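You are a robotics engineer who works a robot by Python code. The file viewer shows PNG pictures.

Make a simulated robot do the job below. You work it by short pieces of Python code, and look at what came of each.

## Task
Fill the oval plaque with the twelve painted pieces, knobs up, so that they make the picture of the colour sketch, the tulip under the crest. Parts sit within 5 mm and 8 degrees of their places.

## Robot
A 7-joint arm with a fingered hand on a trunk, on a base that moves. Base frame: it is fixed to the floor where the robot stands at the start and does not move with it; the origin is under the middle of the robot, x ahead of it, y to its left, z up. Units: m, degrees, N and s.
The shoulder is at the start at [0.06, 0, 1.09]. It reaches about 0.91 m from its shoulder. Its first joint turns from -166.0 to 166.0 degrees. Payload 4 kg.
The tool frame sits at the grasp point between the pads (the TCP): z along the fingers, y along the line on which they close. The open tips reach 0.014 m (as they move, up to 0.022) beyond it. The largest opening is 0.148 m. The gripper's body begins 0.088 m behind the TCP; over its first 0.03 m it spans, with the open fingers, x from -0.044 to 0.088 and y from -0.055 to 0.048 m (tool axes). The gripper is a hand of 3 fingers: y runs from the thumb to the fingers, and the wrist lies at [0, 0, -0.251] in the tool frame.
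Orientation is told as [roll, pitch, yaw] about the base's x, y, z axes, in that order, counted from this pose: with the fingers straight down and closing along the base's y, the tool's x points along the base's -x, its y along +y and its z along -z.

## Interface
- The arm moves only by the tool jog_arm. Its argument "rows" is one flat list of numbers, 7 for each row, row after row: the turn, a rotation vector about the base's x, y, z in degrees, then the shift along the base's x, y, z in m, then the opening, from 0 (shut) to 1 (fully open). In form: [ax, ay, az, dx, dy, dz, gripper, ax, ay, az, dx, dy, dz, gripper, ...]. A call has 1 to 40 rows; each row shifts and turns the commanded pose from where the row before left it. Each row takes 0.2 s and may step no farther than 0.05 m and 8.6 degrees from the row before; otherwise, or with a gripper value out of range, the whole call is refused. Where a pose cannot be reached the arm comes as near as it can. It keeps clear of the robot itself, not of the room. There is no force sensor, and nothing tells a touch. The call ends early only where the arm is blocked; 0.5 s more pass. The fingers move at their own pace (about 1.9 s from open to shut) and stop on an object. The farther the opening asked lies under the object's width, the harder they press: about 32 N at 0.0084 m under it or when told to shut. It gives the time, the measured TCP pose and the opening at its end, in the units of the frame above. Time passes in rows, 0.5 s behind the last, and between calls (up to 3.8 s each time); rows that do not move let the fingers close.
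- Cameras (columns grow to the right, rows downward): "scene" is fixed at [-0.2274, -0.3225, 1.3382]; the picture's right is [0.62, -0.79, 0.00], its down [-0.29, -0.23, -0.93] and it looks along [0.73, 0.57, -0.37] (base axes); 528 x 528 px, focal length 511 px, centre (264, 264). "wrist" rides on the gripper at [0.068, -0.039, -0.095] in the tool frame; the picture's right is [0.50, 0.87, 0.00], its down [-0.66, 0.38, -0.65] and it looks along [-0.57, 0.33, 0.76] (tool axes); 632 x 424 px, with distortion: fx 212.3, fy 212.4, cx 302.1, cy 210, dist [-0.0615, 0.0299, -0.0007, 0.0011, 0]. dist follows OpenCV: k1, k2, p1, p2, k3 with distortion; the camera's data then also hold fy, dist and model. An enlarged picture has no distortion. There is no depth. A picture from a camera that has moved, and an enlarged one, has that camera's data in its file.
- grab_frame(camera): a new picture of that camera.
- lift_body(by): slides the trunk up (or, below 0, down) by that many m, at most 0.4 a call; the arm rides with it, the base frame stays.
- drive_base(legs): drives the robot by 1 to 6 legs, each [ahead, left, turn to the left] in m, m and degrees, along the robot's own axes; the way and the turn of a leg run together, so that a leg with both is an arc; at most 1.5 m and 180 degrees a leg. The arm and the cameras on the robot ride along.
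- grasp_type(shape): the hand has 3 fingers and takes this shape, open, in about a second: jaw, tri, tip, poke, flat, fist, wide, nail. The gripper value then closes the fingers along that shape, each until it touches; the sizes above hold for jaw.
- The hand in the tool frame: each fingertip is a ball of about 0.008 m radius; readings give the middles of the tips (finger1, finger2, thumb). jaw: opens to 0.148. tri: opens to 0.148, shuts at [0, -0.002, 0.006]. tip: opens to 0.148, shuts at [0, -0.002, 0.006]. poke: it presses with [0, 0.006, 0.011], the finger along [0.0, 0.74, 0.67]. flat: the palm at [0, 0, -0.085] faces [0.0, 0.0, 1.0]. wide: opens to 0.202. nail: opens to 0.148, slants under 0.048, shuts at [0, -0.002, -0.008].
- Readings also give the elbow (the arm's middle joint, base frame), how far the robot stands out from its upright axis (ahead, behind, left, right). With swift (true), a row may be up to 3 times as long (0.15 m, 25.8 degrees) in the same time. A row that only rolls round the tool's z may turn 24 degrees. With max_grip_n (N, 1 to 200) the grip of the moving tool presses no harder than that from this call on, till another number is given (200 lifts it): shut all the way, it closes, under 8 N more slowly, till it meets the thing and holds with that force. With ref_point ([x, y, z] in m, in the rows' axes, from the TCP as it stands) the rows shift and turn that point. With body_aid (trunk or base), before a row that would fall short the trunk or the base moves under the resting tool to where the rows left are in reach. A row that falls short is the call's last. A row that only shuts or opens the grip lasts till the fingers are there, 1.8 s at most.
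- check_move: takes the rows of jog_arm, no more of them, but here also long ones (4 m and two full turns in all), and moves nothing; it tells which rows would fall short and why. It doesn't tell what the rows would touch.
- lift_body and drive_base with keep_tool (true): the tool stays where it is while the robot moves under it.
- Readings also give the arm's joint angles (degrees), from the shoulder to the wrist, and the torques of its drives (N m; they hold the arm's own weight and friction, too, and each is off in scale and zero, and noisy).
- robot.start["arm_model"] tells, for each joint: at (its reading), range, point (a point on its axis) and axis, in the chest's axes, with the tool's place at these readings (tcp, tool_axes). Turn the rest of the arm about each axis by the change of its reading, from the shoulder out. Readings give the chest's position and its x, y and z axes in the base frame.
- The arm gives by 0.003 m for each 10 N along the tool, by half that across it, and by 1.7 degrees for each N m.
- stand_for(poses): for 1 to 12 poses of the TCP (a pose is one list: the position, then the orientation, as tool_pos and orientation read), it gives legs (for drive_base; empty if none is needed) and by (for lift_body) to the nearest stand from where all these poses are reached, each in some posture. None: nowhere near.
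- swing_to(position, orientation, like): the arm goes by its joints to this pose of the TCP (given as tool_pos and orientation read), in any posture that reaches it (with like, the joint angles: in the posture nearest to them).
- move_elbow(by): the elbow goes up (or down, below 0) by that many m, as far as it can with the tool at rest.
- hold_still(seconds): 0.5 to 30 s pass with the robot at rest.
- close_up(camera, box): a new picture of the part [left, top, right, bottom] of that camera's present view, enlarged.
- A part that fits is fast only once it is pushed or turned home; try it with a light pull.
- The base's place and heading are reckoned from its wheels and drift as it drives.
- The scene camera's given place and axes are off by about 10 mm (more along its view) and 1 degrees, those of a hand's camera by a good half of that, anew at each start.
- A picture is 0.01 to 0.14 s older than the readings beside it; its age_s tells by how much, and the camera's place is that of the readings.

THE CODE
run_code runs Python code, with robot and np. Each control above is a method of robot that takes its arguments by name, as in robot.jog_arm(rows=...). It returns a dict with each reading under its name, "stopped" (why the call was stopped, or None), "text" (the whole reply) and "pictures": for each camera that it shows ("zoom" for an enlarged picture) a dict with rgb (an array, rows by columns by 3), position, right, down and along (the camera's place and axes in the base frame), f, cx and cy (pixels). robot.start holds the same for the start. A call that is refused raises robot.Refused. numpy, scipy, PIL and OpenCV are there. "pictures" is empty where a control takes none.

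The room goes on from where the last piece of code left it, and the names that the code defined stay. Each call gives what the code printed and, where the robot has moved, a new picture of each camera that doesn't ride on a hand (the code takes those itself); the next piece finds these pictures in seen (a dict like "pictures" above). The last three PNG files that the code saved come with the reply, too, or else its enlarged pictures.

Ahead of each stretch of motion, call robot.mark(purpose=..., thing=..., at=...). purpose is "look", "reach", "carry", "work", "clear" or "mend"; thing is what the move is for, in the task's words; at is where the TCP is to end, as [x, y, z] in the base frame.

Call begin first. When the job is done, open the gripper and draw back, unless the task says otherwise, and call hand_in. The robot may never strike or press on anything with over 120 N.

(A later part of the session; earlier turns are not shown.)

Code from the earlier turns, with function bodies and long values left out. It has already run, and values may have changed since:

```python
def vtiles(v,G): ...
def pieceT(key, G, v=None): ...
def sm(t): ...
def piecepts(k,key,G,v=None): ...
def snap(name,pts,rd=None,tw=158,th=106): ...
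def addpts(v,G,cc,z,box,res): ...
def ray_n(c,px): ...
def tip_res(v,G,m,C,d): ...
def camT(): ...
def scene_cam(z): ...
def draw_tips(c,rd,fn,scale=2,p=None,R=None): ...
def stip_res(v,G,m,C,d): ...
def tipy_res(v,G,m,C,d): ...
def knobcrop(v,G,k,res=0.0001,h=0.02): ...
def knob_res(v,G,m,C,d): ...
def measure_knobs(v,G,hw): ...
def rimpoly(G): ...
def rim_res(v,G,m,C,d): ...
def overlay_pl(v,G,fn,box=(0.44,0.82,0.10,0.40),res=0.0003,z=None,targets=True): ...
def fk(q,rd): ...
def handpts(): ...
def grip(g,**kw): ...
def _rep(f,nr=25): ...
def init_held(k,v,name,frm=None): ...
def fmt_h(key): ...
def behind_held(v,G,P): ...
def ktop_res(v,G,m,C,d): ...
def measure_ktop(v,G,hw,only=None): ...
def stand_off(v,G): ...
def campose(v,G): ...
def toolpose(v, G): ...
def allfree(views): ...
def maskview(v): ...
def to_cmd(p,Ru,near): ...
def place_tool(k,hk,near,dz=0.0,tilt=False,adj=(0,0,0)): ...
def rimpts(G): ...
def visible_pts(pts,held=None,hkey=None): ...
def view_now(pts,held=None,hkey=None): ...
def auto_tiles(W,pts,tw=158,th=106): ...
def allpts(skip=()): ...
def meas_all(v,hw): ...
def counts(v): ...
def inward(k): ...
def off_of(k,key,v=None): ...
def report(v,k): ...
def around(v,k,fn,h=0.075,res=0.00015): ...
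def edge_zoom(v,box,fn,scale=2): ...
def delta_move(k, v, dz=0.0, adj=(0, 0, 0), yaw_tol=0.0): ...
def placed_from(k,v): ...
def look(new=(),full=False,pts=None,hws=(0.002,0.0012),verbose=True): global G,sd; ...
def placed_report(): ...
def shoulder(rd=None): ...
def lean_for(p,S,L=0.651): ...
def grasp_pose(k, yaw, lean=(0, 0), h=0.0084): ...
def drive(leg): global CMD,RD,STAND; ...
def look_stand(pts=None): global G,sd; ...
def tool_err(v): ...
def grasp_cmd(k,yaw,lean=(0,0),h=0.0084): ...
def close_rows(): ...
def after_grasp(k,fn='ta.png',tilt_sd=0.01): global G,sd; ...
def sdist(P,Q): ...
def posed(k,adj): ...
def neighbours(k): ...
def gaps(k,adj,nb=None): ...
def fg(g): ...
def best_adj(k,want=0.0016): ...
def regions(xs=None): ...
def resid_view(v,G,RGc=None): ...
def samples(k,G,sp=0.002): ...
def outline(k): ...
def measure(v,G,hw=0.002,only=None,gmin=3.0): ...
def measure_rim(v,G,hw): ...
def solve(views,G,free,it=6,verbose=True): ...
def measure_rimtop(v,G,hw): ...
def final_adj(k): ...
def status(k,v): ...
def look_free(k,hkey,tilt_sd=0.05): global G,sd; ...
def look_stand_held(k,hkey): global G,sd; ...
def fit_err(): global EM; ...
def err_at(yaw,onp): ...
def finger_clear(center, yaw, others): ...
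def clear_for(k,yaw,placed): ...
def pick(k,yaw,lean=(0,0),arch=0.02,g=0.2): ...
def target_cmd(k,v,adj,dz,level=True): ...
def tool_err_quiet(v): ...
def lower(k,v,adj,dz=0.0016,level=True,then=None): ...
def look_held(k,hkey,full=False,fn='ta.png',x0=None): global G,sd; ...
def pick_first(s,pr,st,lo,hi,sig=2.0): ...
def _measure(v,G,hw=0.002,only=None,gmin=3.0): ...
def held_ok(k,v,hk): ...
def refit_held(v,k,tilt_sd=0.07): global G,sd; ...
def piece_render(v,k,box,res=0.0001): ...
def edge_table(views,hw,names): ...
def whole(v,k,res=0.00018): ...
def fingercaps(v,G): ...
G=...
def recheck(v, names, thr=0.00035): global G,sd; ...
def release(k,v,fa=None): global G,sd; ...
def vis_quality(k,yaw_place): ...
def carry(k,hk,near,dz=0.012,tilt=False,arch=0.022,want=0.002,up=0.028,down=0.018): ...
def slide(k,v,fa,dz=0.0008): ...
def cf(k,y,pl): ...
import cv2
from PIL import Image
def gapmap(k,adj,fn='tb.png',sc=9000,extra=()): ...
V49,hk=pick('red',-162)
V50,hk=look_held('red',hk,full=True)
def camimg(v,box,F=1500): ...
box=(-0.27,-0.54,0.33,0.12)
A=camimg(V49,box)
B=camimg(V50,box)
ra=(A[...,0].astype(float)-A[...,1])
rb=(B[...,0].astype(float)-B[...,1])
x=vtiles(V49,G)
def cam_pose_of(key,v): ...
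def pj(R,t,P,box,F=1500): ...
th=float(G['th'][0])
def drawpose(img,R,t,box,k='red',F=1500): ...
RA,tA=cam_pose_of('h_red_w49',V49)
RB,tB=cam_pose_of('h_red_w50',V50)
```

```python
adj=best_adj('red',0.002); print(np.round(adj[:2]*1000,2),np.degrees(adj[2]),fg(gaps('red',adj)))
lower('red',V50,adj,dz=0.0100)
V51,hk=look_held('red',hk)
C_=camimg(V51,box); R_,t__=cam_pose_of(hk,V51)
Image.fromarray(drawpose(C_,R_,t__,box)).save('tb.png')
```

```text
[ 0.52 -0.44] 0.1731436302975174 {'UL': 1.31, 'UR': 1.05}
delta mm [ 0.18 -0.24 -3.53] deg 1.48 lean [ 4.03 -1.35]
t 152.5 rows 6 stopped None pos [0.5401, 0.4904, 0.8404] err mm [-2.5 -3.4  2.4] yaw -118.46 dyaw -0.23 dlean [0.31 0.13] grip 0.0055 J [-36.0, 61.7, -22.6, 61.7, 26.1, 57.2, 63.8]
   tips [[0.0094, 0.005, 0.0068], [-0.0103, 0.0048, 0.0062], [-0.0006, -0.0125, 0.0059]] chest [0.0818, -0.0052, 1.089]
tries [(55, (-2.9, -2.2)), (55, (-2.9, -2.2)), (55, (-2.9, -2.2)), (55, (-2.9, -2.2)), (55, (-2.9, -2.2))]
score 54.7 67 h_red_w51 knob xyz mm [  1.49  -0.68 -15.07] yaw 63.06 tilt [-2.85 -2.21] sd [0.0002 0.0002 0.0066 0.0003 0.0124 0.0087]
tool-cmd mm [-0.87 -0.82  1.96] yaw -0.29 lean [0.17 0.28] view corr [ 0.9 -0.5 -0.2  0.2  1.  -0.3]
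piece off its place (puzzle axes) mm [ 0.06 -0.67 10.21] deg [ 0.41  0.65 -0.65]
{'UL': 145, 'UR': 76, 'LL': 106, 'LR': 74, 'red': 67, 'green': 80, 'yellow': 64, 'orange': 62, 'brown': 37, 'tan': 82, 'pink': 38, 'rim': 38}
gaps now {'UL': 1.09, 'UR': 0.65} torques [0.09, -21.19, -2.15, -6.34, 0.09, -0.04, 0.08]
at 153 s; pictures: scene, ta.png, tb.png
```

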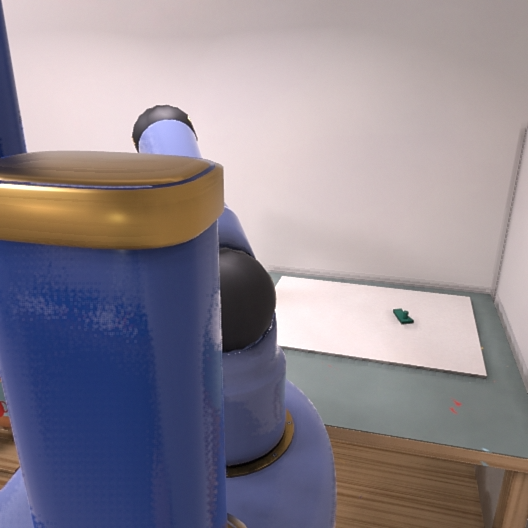

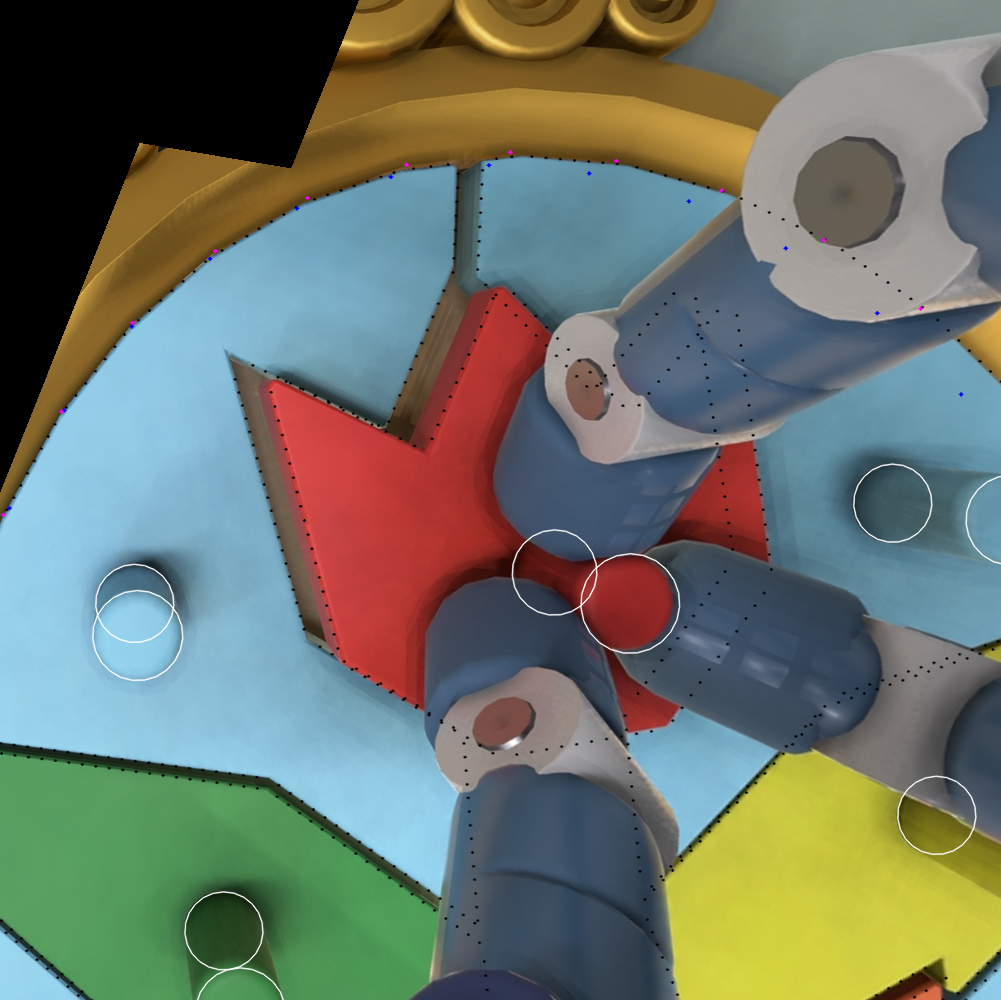

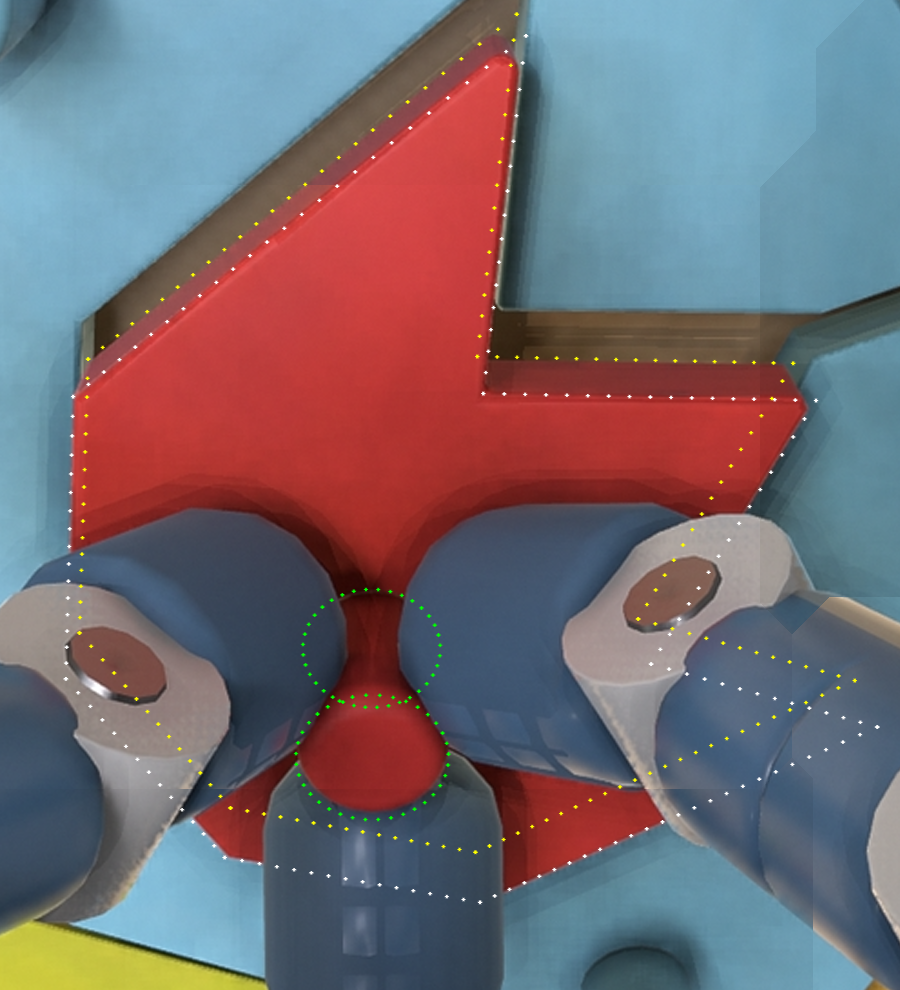

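```python
adj=np.array([0.0004,-0.0003,np.radians(0.1)]); print(fg(gaps('red',adj)))
lower('red',V51,adj,dz=0.0014)
V52,hk=look_held('red',hk)
C_=camimg(V52,box); R_,t__=cam_pose_of(hk,V52)
Image.fromarray(drawpose(C_,R_,t__,box)).save('tb.png')
```

```text
{'UL': 1.21, 'UR': 0.93}
delta mm [ 0.5  -0.06 -8.81] deg 0.75 lean [ 4.03 -1.35]
t 153.9 rows 6 stopped None pos [0.54, 0.4913, 0.8306] err mm [-3.1 -2.4  1.4] yaw -117.66 dyaw -0.19 dlean [0.15 0.28] grip 0.0062 J [-35.6, 62.7, -22.2, 61.4, 26.1, 56.5, 62.9]
   tips [[0.0092, 0.0043, 0.0055], [-0.0099, 0.0054, 0.0052], [-0.0006, -0.0125, 0.0059]] chest [0.0818, -0.0052, 1.089]
tries [(48, (-2.9, -3.1)), (48, (-3.0, -3.1)), (48, (-3.0, -3.1)), (48, (-2.9, -3.1)), (47, (-3.0, -3.1))]
score 48.4 76 h_red_w52 knob xyz mm [  2.62  -0.08 -15.73] yaw 63.32 tilt [-2.93 -3.12] sd [0.0002 0.0002 0.006  0.0003 0.0122 0.0089]
tool-cmd mm [-0.79 -0.74  1.38] yaw -0.21 lean [0.11 0.36] view corr [-2.1  0.1  1.2  0.1 -0.6  0.8]
piece off its place (puzzle axes) mm [ 1.43 -0.91  0.07] deg [ 0.28 -0.33  0.38]
{'UL': 133, 'UR': 80, 'LL': 94, 'LR': 72, 'red': 76, 'green': 78, 'yellow': 87, 'orange': 61, 'brown': 36, 'tan': 83, 'pink': 44, 'rim': 27}
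gaps now {'UL': 1.28, 'UR': 0.07} torques [0.17, -22.28, -1.98, -5.91, 0.14, -0.19, 0.01]
at 154 s; pictures: scene, ta.png, tb.png
```

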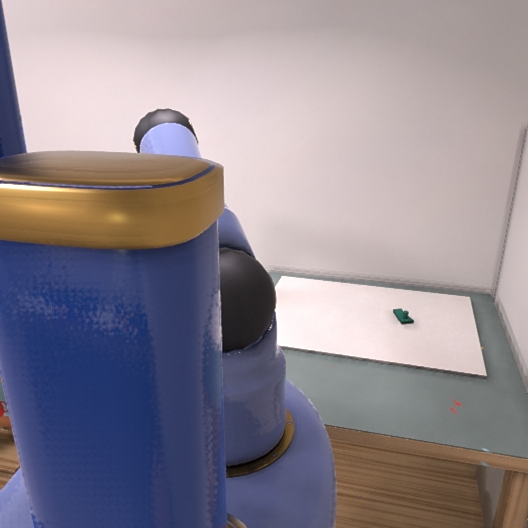

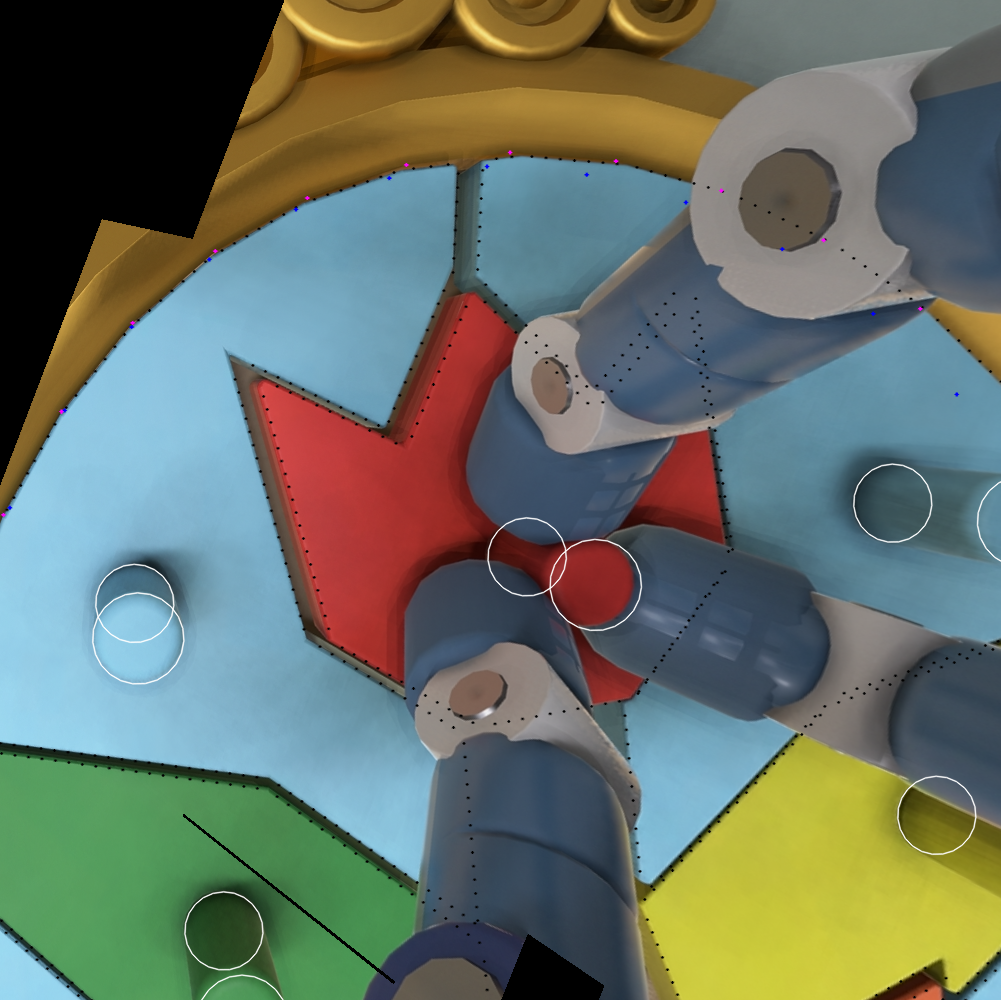

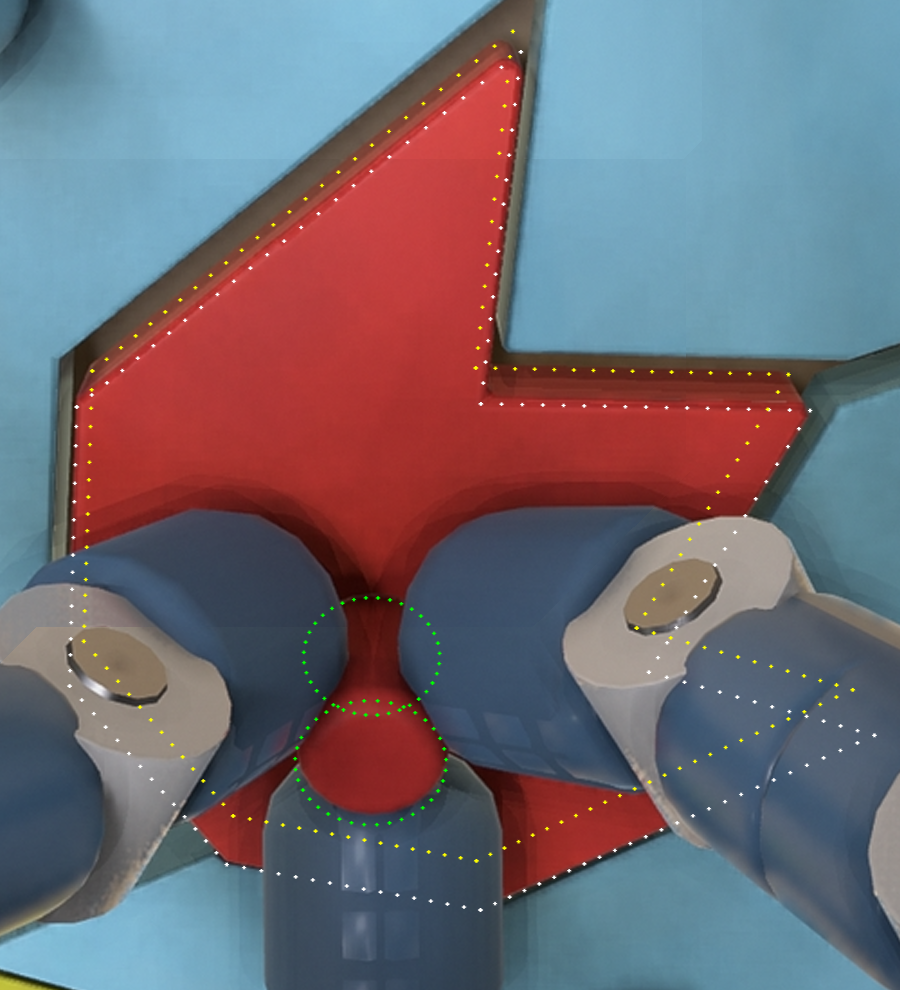

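```python
V53=release('red',V52)
```

```text
t 155.3 rows 1 stopped None pos [0.5411, 0.4905, 0.8308] err mm [-2.  -3.2  1.6] yaw -117.66 dyaw -0.18 dlean [0.24 0.23] grip 0.0292 J [-35.7, 62.6, -22.2, 61.4, 26.1, 56.5, 62.9]
   tips [[0.0202, 0.0113, 0.0056], [-0.0202, 0.0108, 0.0061], [0.0004, -0.0224, 0.0064]] chest [0.0818, -0.0052, 1.089]
w53 889 med 0.35 out 0.01 | 
{'UL': 140, 'UR': 122, 'LL': 92, 'LR': 81, 'red': 83, 'stem': 12, 'green': 65, 'yellow': 94, 'orange': 47, 'brown': 15, 'tan': 67, 'pink': 34, 'rim': 37}
   recheck UR moved mm mean 0.04 max 0.06 
w48 799 med 0.23 out 0.01 | w49 123 med 0.64 out 0.0 | w50 823 med 0.28 out 0.02 | w51 869 med 0.25 out 0.0 | w52 871 med 0.29 out 0.01 | w53 888 med 0.29 out 0.01 | 
tool-cmd mm [-0.58 -0.7   1.97] yaw -0.24 lean [0.18 0.33] view corr [ 0.4  0.4  0.3 -1.1 -0.5 -1.3]
   UL off mm [-0.89  0.14] deg 0.05 sd [0.0004 0.0003 0.0033]
   UR off mm [ 1.11 -0.26] deg -0.21 sd [0.0004 0.0003 0.0031]
   LL off mm [-0.29  0.32] deg -0.27 sd [0.0004 0.0003 0.0032]
   LR off mm [-0.59 -0.71] deg -0.24 sd [0.0004 0.0003 0.0037]
   red off mm [ 1.17 -0.72] deg 0.45 sd [0.0006 0.0007 0.0084]
   green off mm [-0.55 -0.15] deg -0.39 sd [0.0005 0.0004 0.0059]
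   yellow off mm [-0.44 -0.11] deg 0.15 sd [0.0004 0.0004 0.0056]
   orange off mm [-0.21 -0.99] deg -0.8 sd [0.0005 0.0005 0.0058]
   brown off mm [-0.06 -0.78] deg -0.36 sd [0.0005 0.0005 0.0055]
   tan off mm [-0.8   0.69] deg -1.31 sd [0.0004 0.0004 0.0041]
   pink off mm [-0.64 -0.24] deg -0.04 sd [0.0004 0.0003 0.0036]
gaps {'UL': 1.35, 'UR': 0.43}
error model mm [ 0.89  0.03  0.28 -2.39 -0.66 -1.88 -1.11 -0.05  0.06 -0.14] z 0.95 yaw -0.15 rms 0.00047
at 155 s; pictures: scene, ta.png
```

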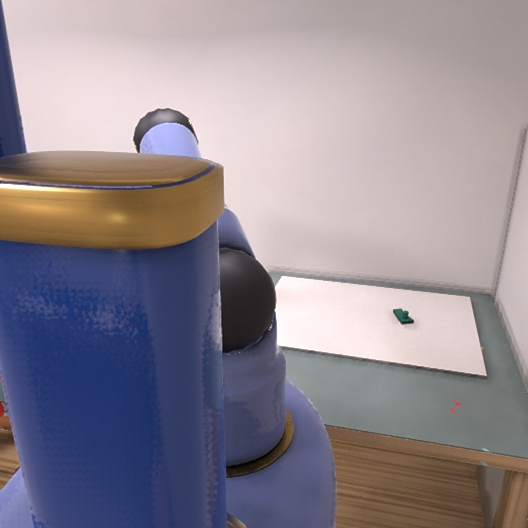

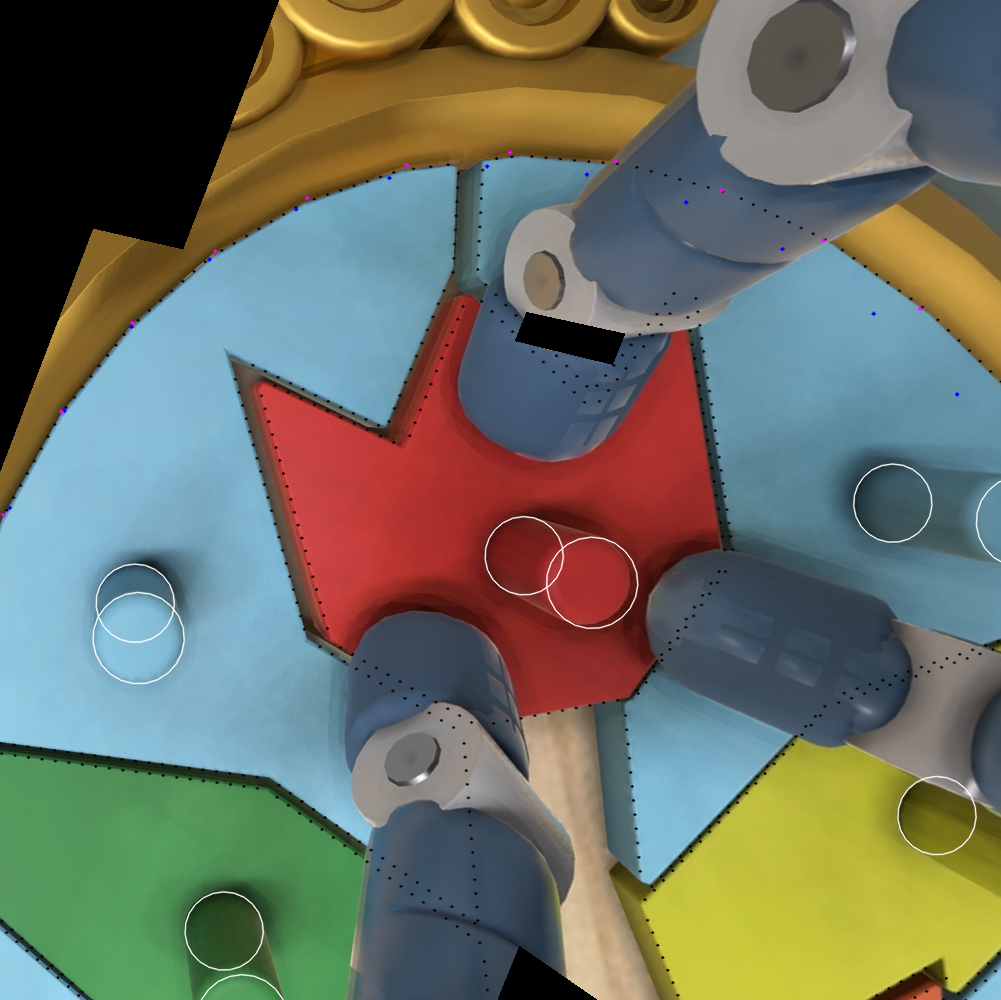

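```python
placed=['pink','tan','yellow','LR','LL','brown','orange','UR','UL','green','red']
for y in range(-130,-104,3): print(y,cf('stem',y,placed))
a=best_adj('stem',0.002); print(np.round(a[:2]*1000,2),np.degrees(a[2]),fg(gaps('stem',a)))
print(np.round(outline('stem')*1000,1),G['k_stem'])
for k in placed: print(k, np.round(np.array(G['k_'+k])*1000,1))
```

```text
-130 (99.0, 4.0, -144)
-127 (99.0, 5.1, -141)
-124 (99.0, 6.1, -138)
-121 (99.0, 7.0, -135)
-118 (99.0, 7.9, -132)
-115 (99.0, 8.0, -129)
-112 (99.0, 7.1, -126)
-109 (99.0, 6.2, -123)
-106 (99.0, 5.2, -120)
[-0.23 -0.66] 0.019260552355398915 {'UL': 1.68, 'UR': 2.49, 'red': 1.58, 'green': 1.58, 'yellow': 1.48, 'orange': 1.51}
[[ -8.9  44.9]
 [-16.3 -13.4]
 [ 12.9 -13.4]
 [  8.   17.8]
 [ 11.1  44.2]] [-0.00195427 -0.00030456]
pink [ 55.3 -76.9]
tan [-51.4 -83. ]
yellow [56.3 17.8]
LR [ 73.5 -26.4]
LL [-73.8 -20.1]
brown [  0.4 -70.6]
orange [-10.1 -29. ]
UR [58.6 65.1]
UL [-53.6  75. ]
green [-51.7  24.4]
red [ 2.9 70. ]
at 155 s; pictures: none, as the robot has not moved
```

```python
V54,hk=pick('stem',-116.5)
print(held_ok('stem',V54,hk))
A=camimg(V54,box); R_,t__=cam_pose_of(hk,V54)
Image.fromarray(drawpose(A,R_,t__,box,'stem')).save('tb.png')
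```

```text
t 160.1 rows 18 stopped None pos [0.7287, 0.0346, 0.8324] err mm [-1.2 -1.9  2.1] yaw -116.7 dyaw -0.18 dlean [-0.04  0.36] grip 0.0079 J [9.6, 60.6, -24.4, 66.2, 24.9, 58.5, 14.6]
   tips [[0.0096, 0.0048, 0.0058], [-0.0095, 0.0061, 0.006], [-0.0002, -0.0124, 0.0058]] chest [0.0811, -0.0054, 1.0874]
w54 67 med 1.06 out 0.0 | 
before closing h_stem_tmp knob xyz mm [ -0.18  -0.59 -14.51] yaw 76.19 tilt [ 0.45 -0.26]
{'stem': 67}
h_stem_w54 knob xyz mm [  1.54  -0.29 -14.67] yaw 76.77 tilt [0.13 0.15] sd [0.0002 0.0002 0.0075 0.0003 0.0091 0.0089]
tool-cmd mm [-0.12 -2.07  0.76] yaw -0.19 lean [-0.17  0.49] view corr [0. 0. 0. 0. 0. 0.]
True
at 160 s; pictures: scene, ta.png, tb.png
```

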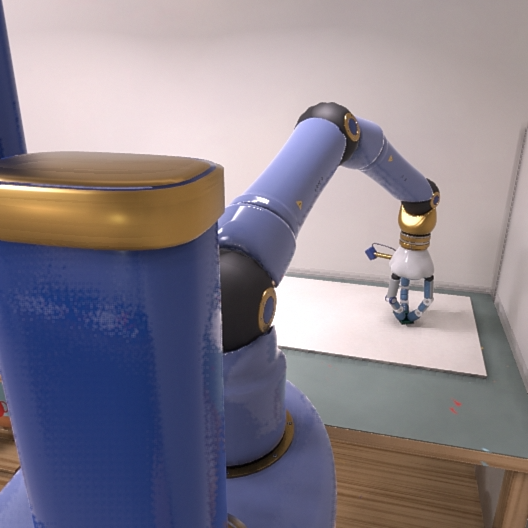

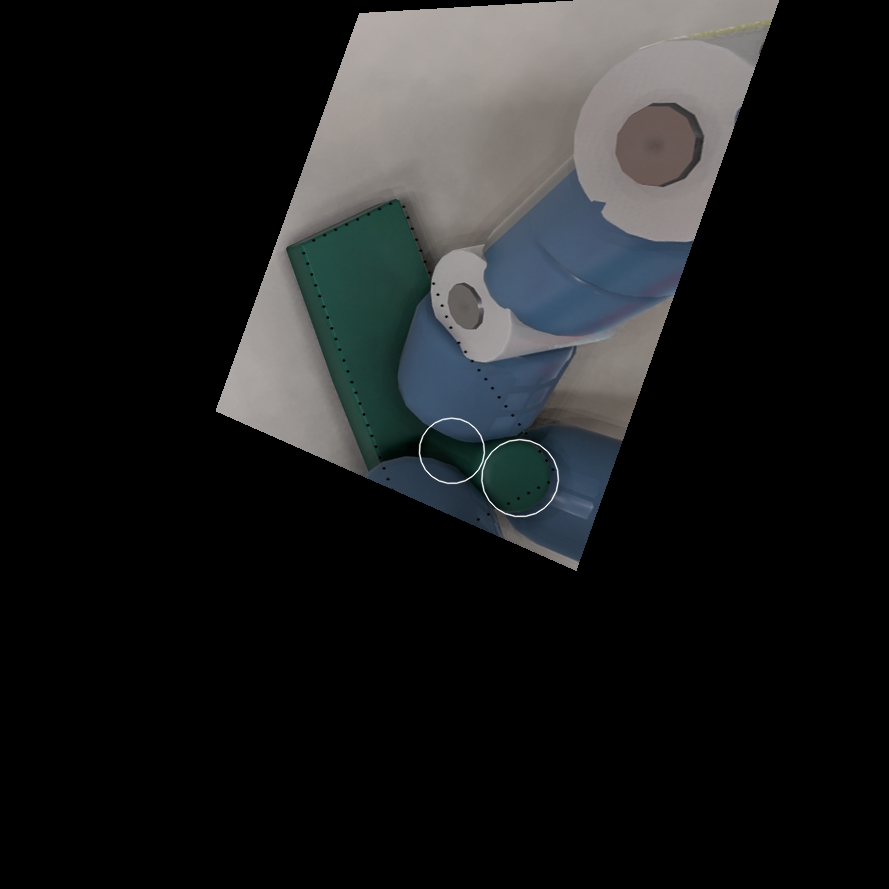

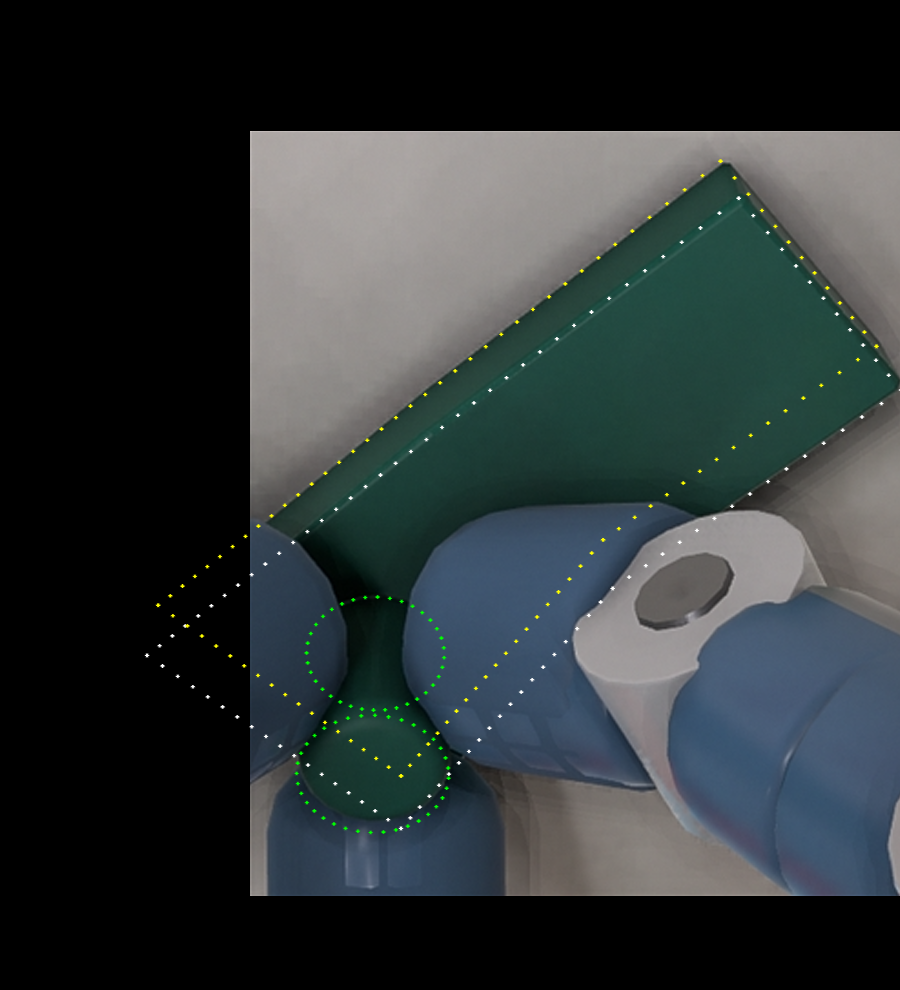

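```python
class TV: pass
def stem_tiles():
    tl=[]
    for (l,t) in ((255,100),(255,150),(300,100),(300,150),(240,180),(300,180)):
        r=robot.close_up(camera='wrist',box=[l,t,l+105,t+70]); tl.append(r['pictures']['zoom'])
    v=TV(); v.tiles=tl; return v
box2=(-0.22,-0.50,0.42,0.12)
TA=stem_tiles(); SA=camimg(TA,box2); RA,tA=cam_pose_of(hk,V54); hkA=hk
adj=carry('stem',hk,-131)
V55,hk=look_held('stem',hk,full=True); placed_report()
TB=stem_tiles(); SB=camimg(TB,box2); RB,tB=cam_pose_of(hk,V55)
Image.fromarray(drawpose(SA,RA,tA,box2,'stem')).save('tb.png'); Image.fromarray(drawpose(SB,RB,tB,box2,'stem')).save('tc.png')
```

```text
adj mm [-0.23 -0.66] deg 0.02 gaps {'UL': 1.68, 'UR': 2.49, 'red': 1.58, 'green': 1.58, 'yellow': 1.48, 'orange': 1.51} nominal {'UL': 1.83, 'UR': 2.18, 'red': 0.9, 'green': 1.73, 'yellow': 1.14, 'orange': 2.18}
target [0.4815 0.459  0.8403] -131.6 [0. 0.]
t 163.7 rows 16 stopped None pos [0.4805, 0.4565, 0.8408] err mm [-1.  -2.5  0.5] yaw -131.6 dyaw -0.14 dlean [0.13 0.15] grip 0.0078 J [-44.7, 54.4, -27.7, 79.0, 28.5, 53.6, 75.3]
   tips [[0.0094, 0.0051, 0.0066], [-0.009, 0.0058, 0.006], [-0.0001, -0.0109, 0.0052]] chest [0.0819, -0.0055, 1.0894]
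tries [(51, (-0.8, 1.9)), (51, (-0.8, 1.8)), (50, (-0.9, 1.7)), (50, (-0.8, 1.8)), (49, (-0.9, 1.6))]
score 51.0 71 h_stem_w55 knob xyz mm [  1.54  -0.33 -14.74] yaw 76.67 tilt [-0.79  1.76] sd [0.0003 0.0003 0.0131 0.0005 0.0231 0.0188]
tool-cmd mm [ 0.05 -1.24  1.91] yaw -0.19 lean [0.16 0.39] view corr [ 0.5  0.4  2.4 -1.1 -0.3 -0.3]
piece off its place (puzzle axes) mm [-0.25 -0.83 12.89] deg [-1.01  2.12 -0.12]
w50 823 med 0.28 out 0.02 | w51 869 med 0.25 out 0.0 | w52 871 med 0.28 out 0.01 | w53 888 med 0.27 out 0.01 | w54 67 med 0.93 out 0.0 | w55 829 med 0.35 out 0.02 | 
h_stem_w55 knob xyz mm [  1.46  -0.31 -14.73] yaw 76.81 tilt [-0.51  1.71]
tool-cmd mm [ 0.09 -1.24  1.92] yaw -0.19 lean [0.16 0.39] view corr [ 0.6  0.4  2.4 -1.  -0.3 -0.3]
piece off its place (puzzle axes) mm [-0.27 -0.81 12.91] deg [-0.74  2.06  0.01]
{'UL': 81, 'UR': 131, 'LL': 96, 'LR': 52, 'red': 93, 'stem': 71, 'green': 57, 'yellow': 26, 'orange': 59, 'brown': 44, 'tan': 34, 'pink': 58, 'rim': 27}
gaps now {'UL': 1.66, 'UR': 2.5, 'red': 1.8, 'green': 1.57, 'yellow': 1.53, 'orange': 1.41} torques [0.19, -20.02, -2.31, -5.18, 0.18, -0.14, 0.0]
   UL off mm [-0.87  0.15] deg 0.04 sd [0.0004 0.0003 0.0033]
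   UR off mm [ 1.12 -0.25] deg -0.22 sd [0.0004 0.0003 0.0031]
   LL off mm [-0.29  0.32] deg -0.27 sd [0.0004 0.0003 0.0032]
   LR off mm [-0.59 -0.72] deg -0.24 sd [0.0004 0.0003 0.0037]
   red off mm [ 1.1 -0.7] deg 0.4 sd [0.0006 0.0007 0.0073]
   green off mm [-0.55 -0.12] deg -0.38 sd [0.0005 0.0003 0.0058]
   yellow off mm [-0.44 -0.12] deg 0.16 sd [0.0004 0.0004 0.0056]
   orange off mm [-0.21 -1.  ] deg -0.8 sd [0.0005 0.0005 0.0058]
   brown off mm [-0.07 -0.79] deg -0.37 sd [0.0005 0.0005 0.0055]
   tan off mm [-0.8   0.68] deg -1.31 sd [0.0004 0.0004 0.004 ]
   pink off mm [-0.64 -0.25] deg -0.05 sd [0.0004 0.0003 0.0036]
at 164 s; pictures: scene, ta.png, tb.png, tc.png
```

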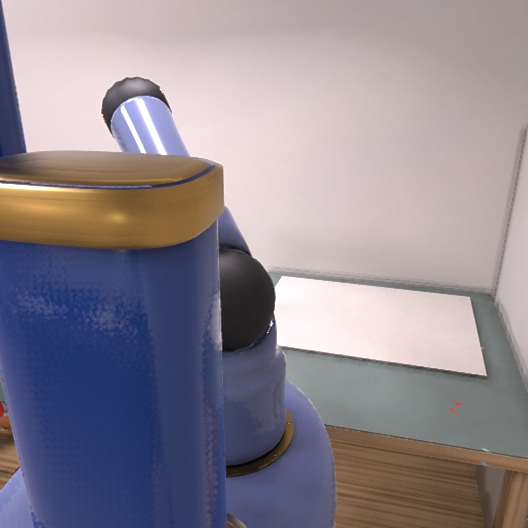

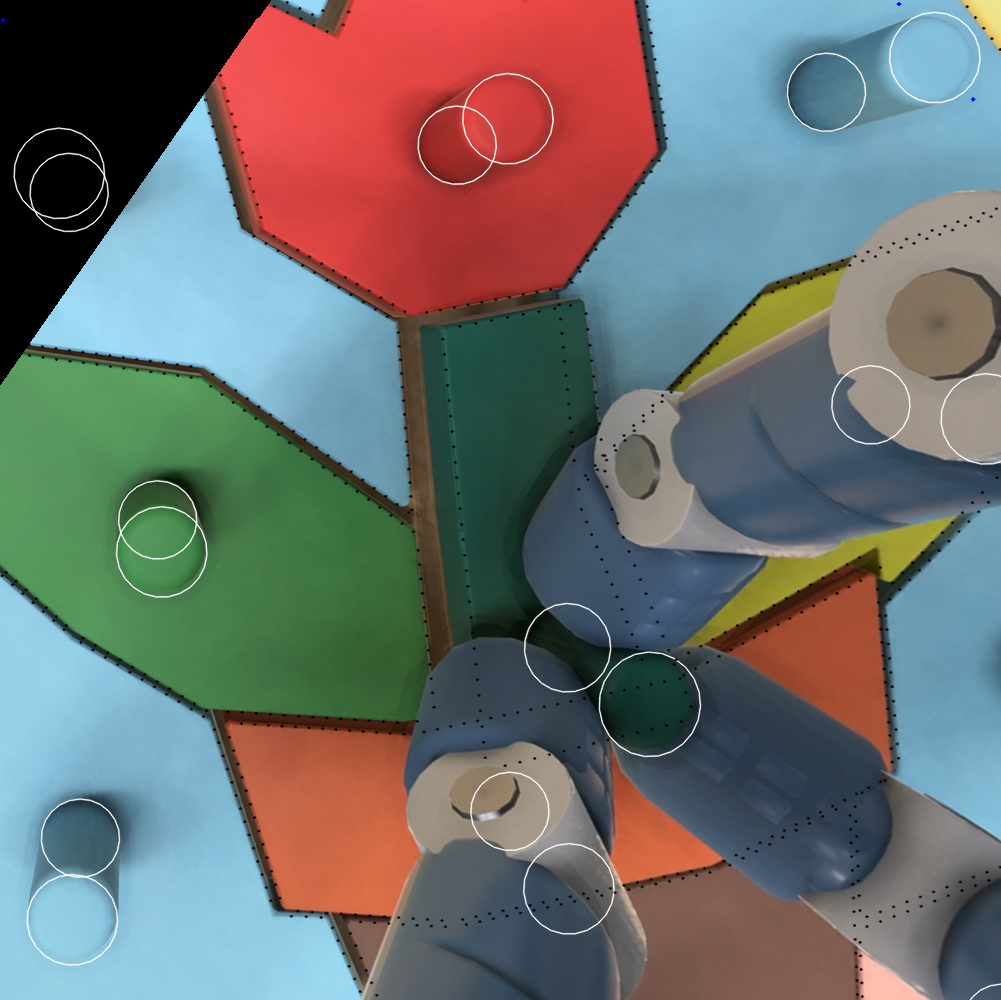

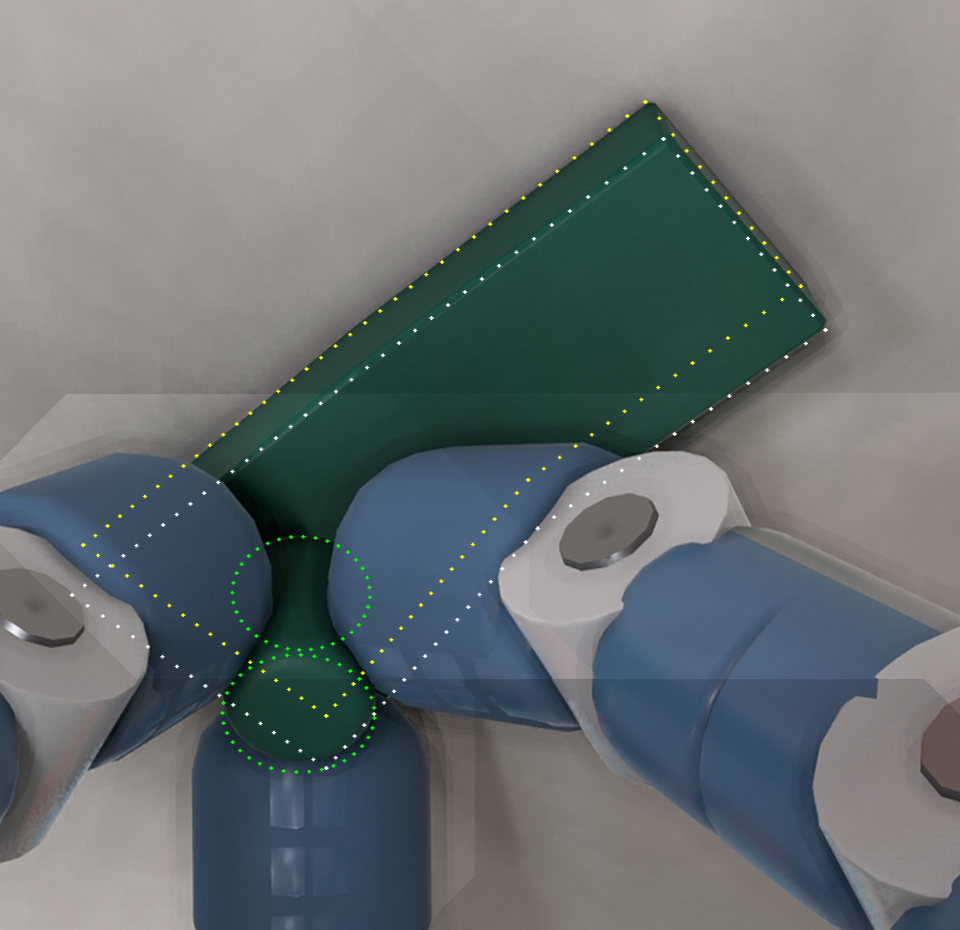

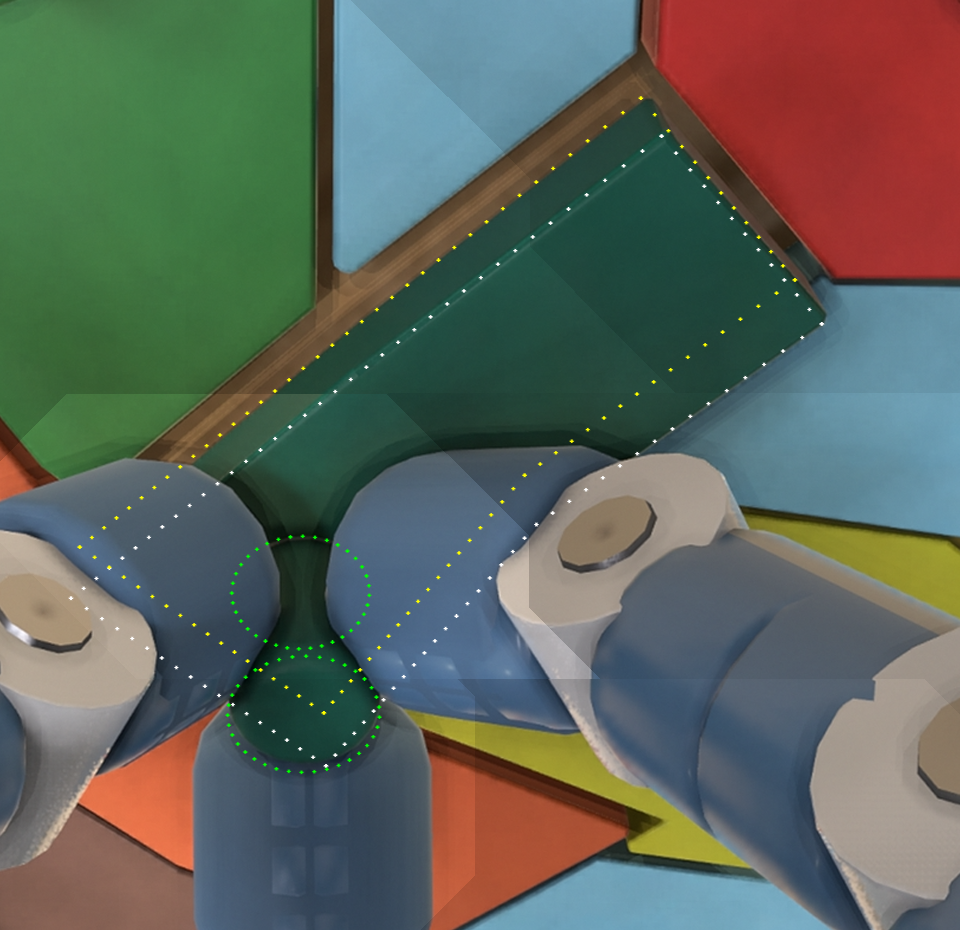

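```python
adj=np.array([-0.00025,-0.0007,0.0])
lower('stem',V55,adj,dz=0.0014,level=False)
V56,hk=look_held('stem',hk)
TC=stem_tiles(); SC=camimg(TC,box2); RC,tC=cam_pose_of(hk,V56)
Image.fromarray(drawpose(SC,RC,tC,box2,'stem')).save('tc.png')
```

```text
delta mm [  0.1    0.05 -11.51] deg -0.01 lean [0. 0.]
t 165.1 rows 6 stopped None pos [0.4802, 0.4566, 0.8296] err mm [-1.4 -2.4  0.8] yaw -131.6 dyaw -0.13 dlean [0.19 0.37] grip 0.0078 J [-44.4, 55.6, -27.2, 78.8, 28.9, 52.5, 75.1]
   tips [[0.0094, 0.0051, 0.0066], [-0.01, 0.0047, 0.006], [-0.0001, -0.0109, 0.0052]] chest [0.0819, -0.0054, 1.0894]
tries [(31, (-2.8, 3.2)), (30, (-2.5, 3.1)), (29, (-2.6, 3.1)), (29, (-2.3, 3.0)), (29, (-2.5, 2.9))]
score 30.8 43 h_stem_w56 knob xyz mm [  2.21  -0.41 -15.07] yaw 74.74 tilt [-2.5   2.87] sd [0.0007 0.0004 0.0232 0.0005 0.0529 0.0314]
tool-cmd mm [-0.22 -0.78  1.72] yaw -0.14 lean [0.19 0.4 ] view corr [ 2.1  2.4  1.   0.1  0.8 -0. ]
piece off its place (puzzle axes) mm [-0.74 -1.43  0.86] deg [-2.73  3.25 -2.03]
{'UL': 63, 'UR': 119, 'LL': 76, 'LR': 61, 'red': 94, 'stem': 43, 'green': 45, 'yellow': 24, 'orange': 66, 'brown': 40, 'tan': 29, 'pink': 51, 'rim': 23}
gaps now {'UL': 2.4, 'UR': 1.7, 'red': 2.15, 'green': 0.67, 'yellow': 1.59, 'orange': 0.68} torques [0.22, -19.36, -2.33, -5.35, 0.17, -0.13, -0.01]
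at 165 s; pictures: scene, ta.png, tc.png
```

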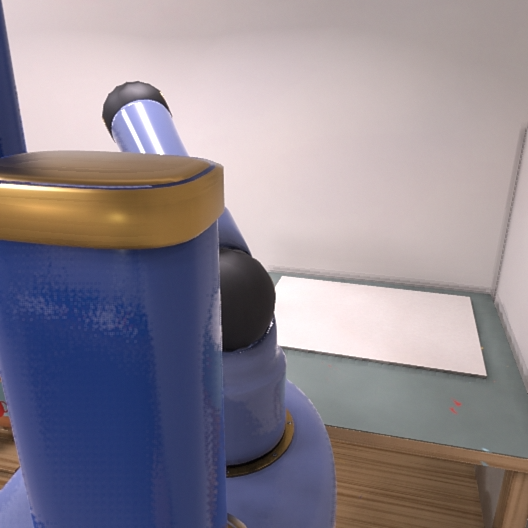

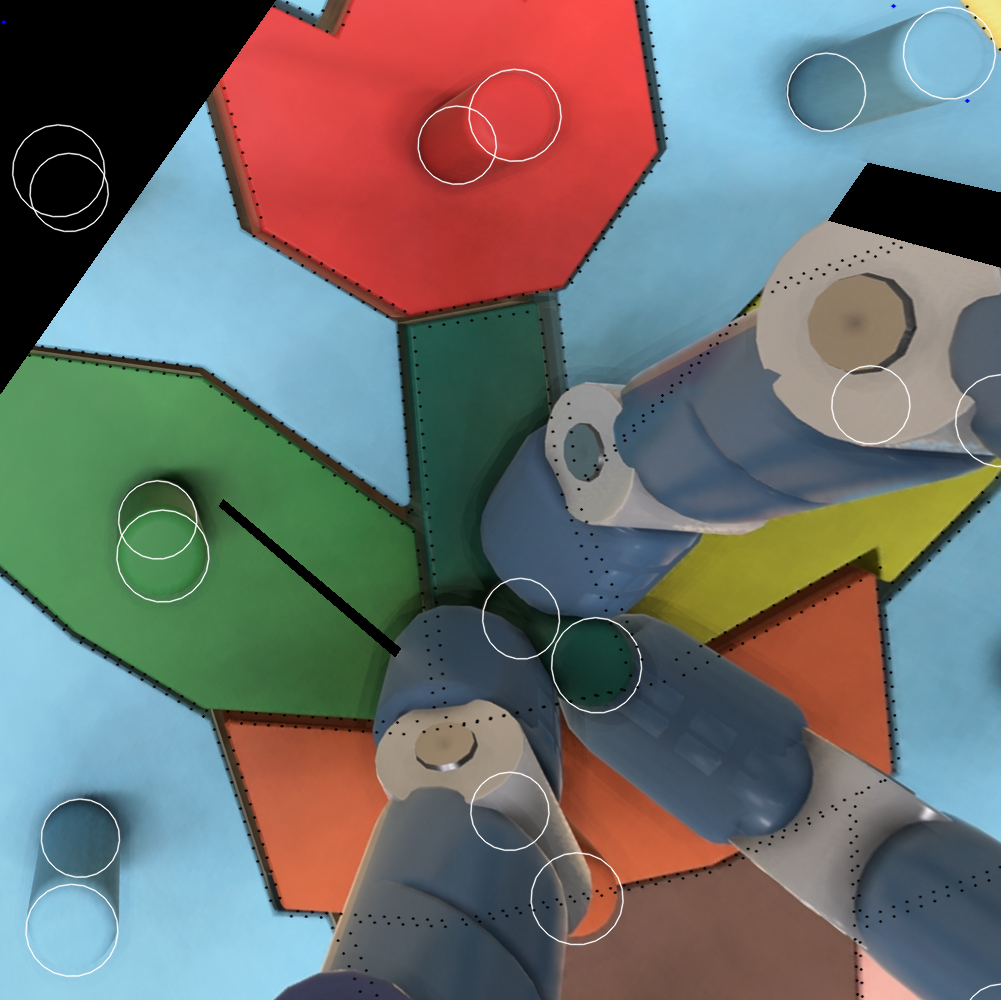

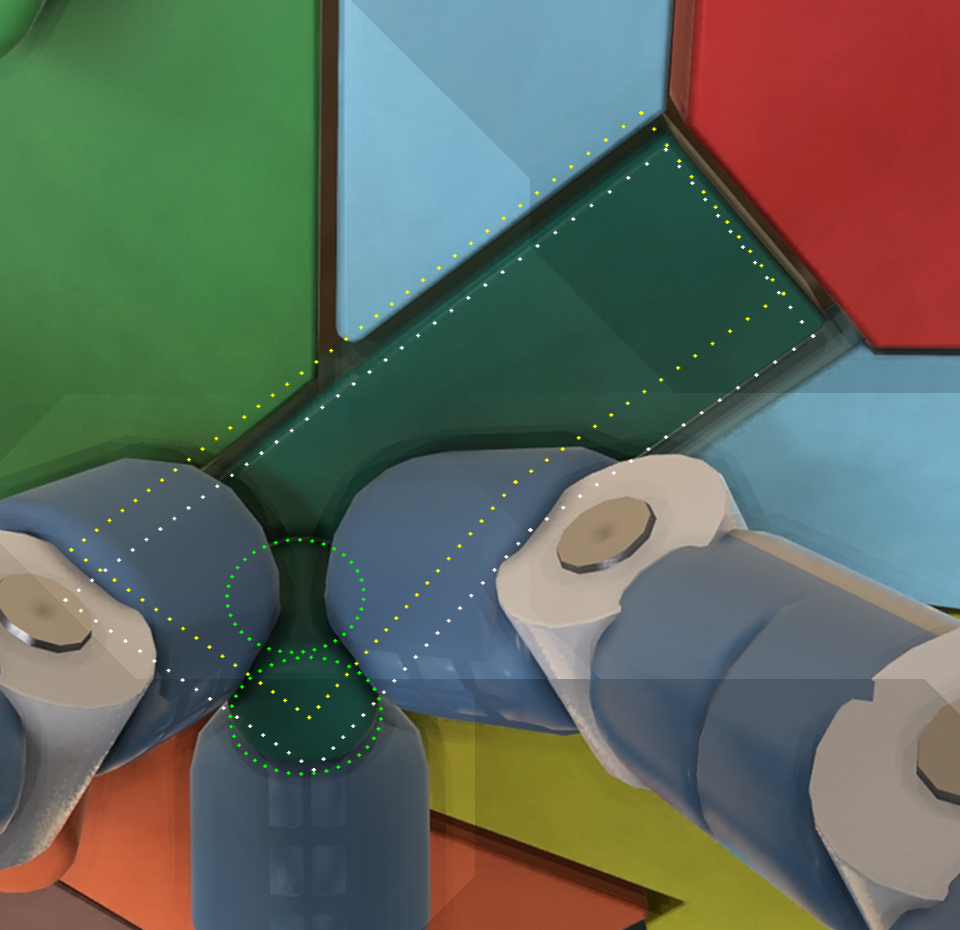

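```python
G[hk]=np.array(G['h_stem_w55']).copy()
V57=release('stem',V56)
```

```text
t 166.5 rows 1 stopped None pos [0.4802, 0.4566, 0.8297] err mm [-1.4 -2.4  0.9] yaw -131.6 dyaw -0.13 dlean [0.19 0.37] grip 0.0288 J [-44.4, 55.5, -27.2, 78.9, 28.9, 52.5, 75.1]
   tips [[0.0193, 0.0114, 0.0057], [-0.0193, 0.0108, 0.007], [0.0004, -0.0215, 0.0063]] chest [0.0819, -0.0054, 1.0894]
w57 787 med 0.39 out 0.02 | 
{'UL': 78, 'UR': 104, 'LL': 69, 'LR': 68, 'red': 102, 'stem': 52, 'green': 49, 'yellow': 42, 'orange': 64, 'brown': 51, 'tan': 20, 'pink': 69, 'rim': 19}
w52 871 med 0.28 out 0.01 | w53 888 med 0.27 out 0.01 | w54 67 med 0.97 out 0.0 | w55 829 med 0.29 out 0.02 | w56 734 med 0.3 out 0.03 | w57 787 med 0.31 out 0.02 | 
tool-cmd mm [-0.15 -0.66  1.72] yaw -0.14 lean [0.21 0.36] view corr [ 2.2  2.   0.8  0.   0.6 -0. ]
   UL off mm [-0.85  0.15] deg 0.03 sd [0.0004 0.0003 0.0033]
   UR off mm [ 1.14 -0.25] deg -0.23 sd [0.0004 0.0003 0.0031]
   LL off mm [-0.28  0.3 ] deg -0.27 sd [0.0004 0.0003 0.0031]
   LR off mm [-0.59 -0.74] deg -0.24 sd [0.0004 0.0003 0.0036]
   red off mm [ 1.07 -0.66] deg 0.35 sd [0.0006 0.0007 0.0069]
   stem off mm [-0.63 -0.88] deg 0.1 sd [0.0006 0.0005 0.0097]
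   green off mm [-0.54 -0.1 ] deg -0.38 sd [0.0005 0.0003 0.0058]
   yellow off mm [-0.43 -0.15] deg 0.16 sd [0.0004 0.0004 0.0056]
   orange off mm [-0.19 -1.02] deg -0.8 sd [0.0005 0.0005 0.0058]
   brown off mm [-0.1  -0.78] deg -0.39 sd [0.0005 0.0005 0.0055]
   tan off mm [-0.8   0.67] deg -1.32 sd [0.0004 0.0004 0.004 ]
   pink off mm [-0.65 -0.25] deg -0.05 sd [0.0004 0.0003 0.0036]
gaps {'UL': 1.26, 'UR': 2.91, 'red': 1.92, 'green': 1.27, 'yellow': 1.94, 'orange': 1.34}
error model mm [ 0.89  0.02  0.27 -2.37 -0.65 -1.91 -1.11 -0.04  0.07 -0.02] z 0.99 yaw -0.15 rms 0.00047
at 167 s; pictures: scene, ta.png
```

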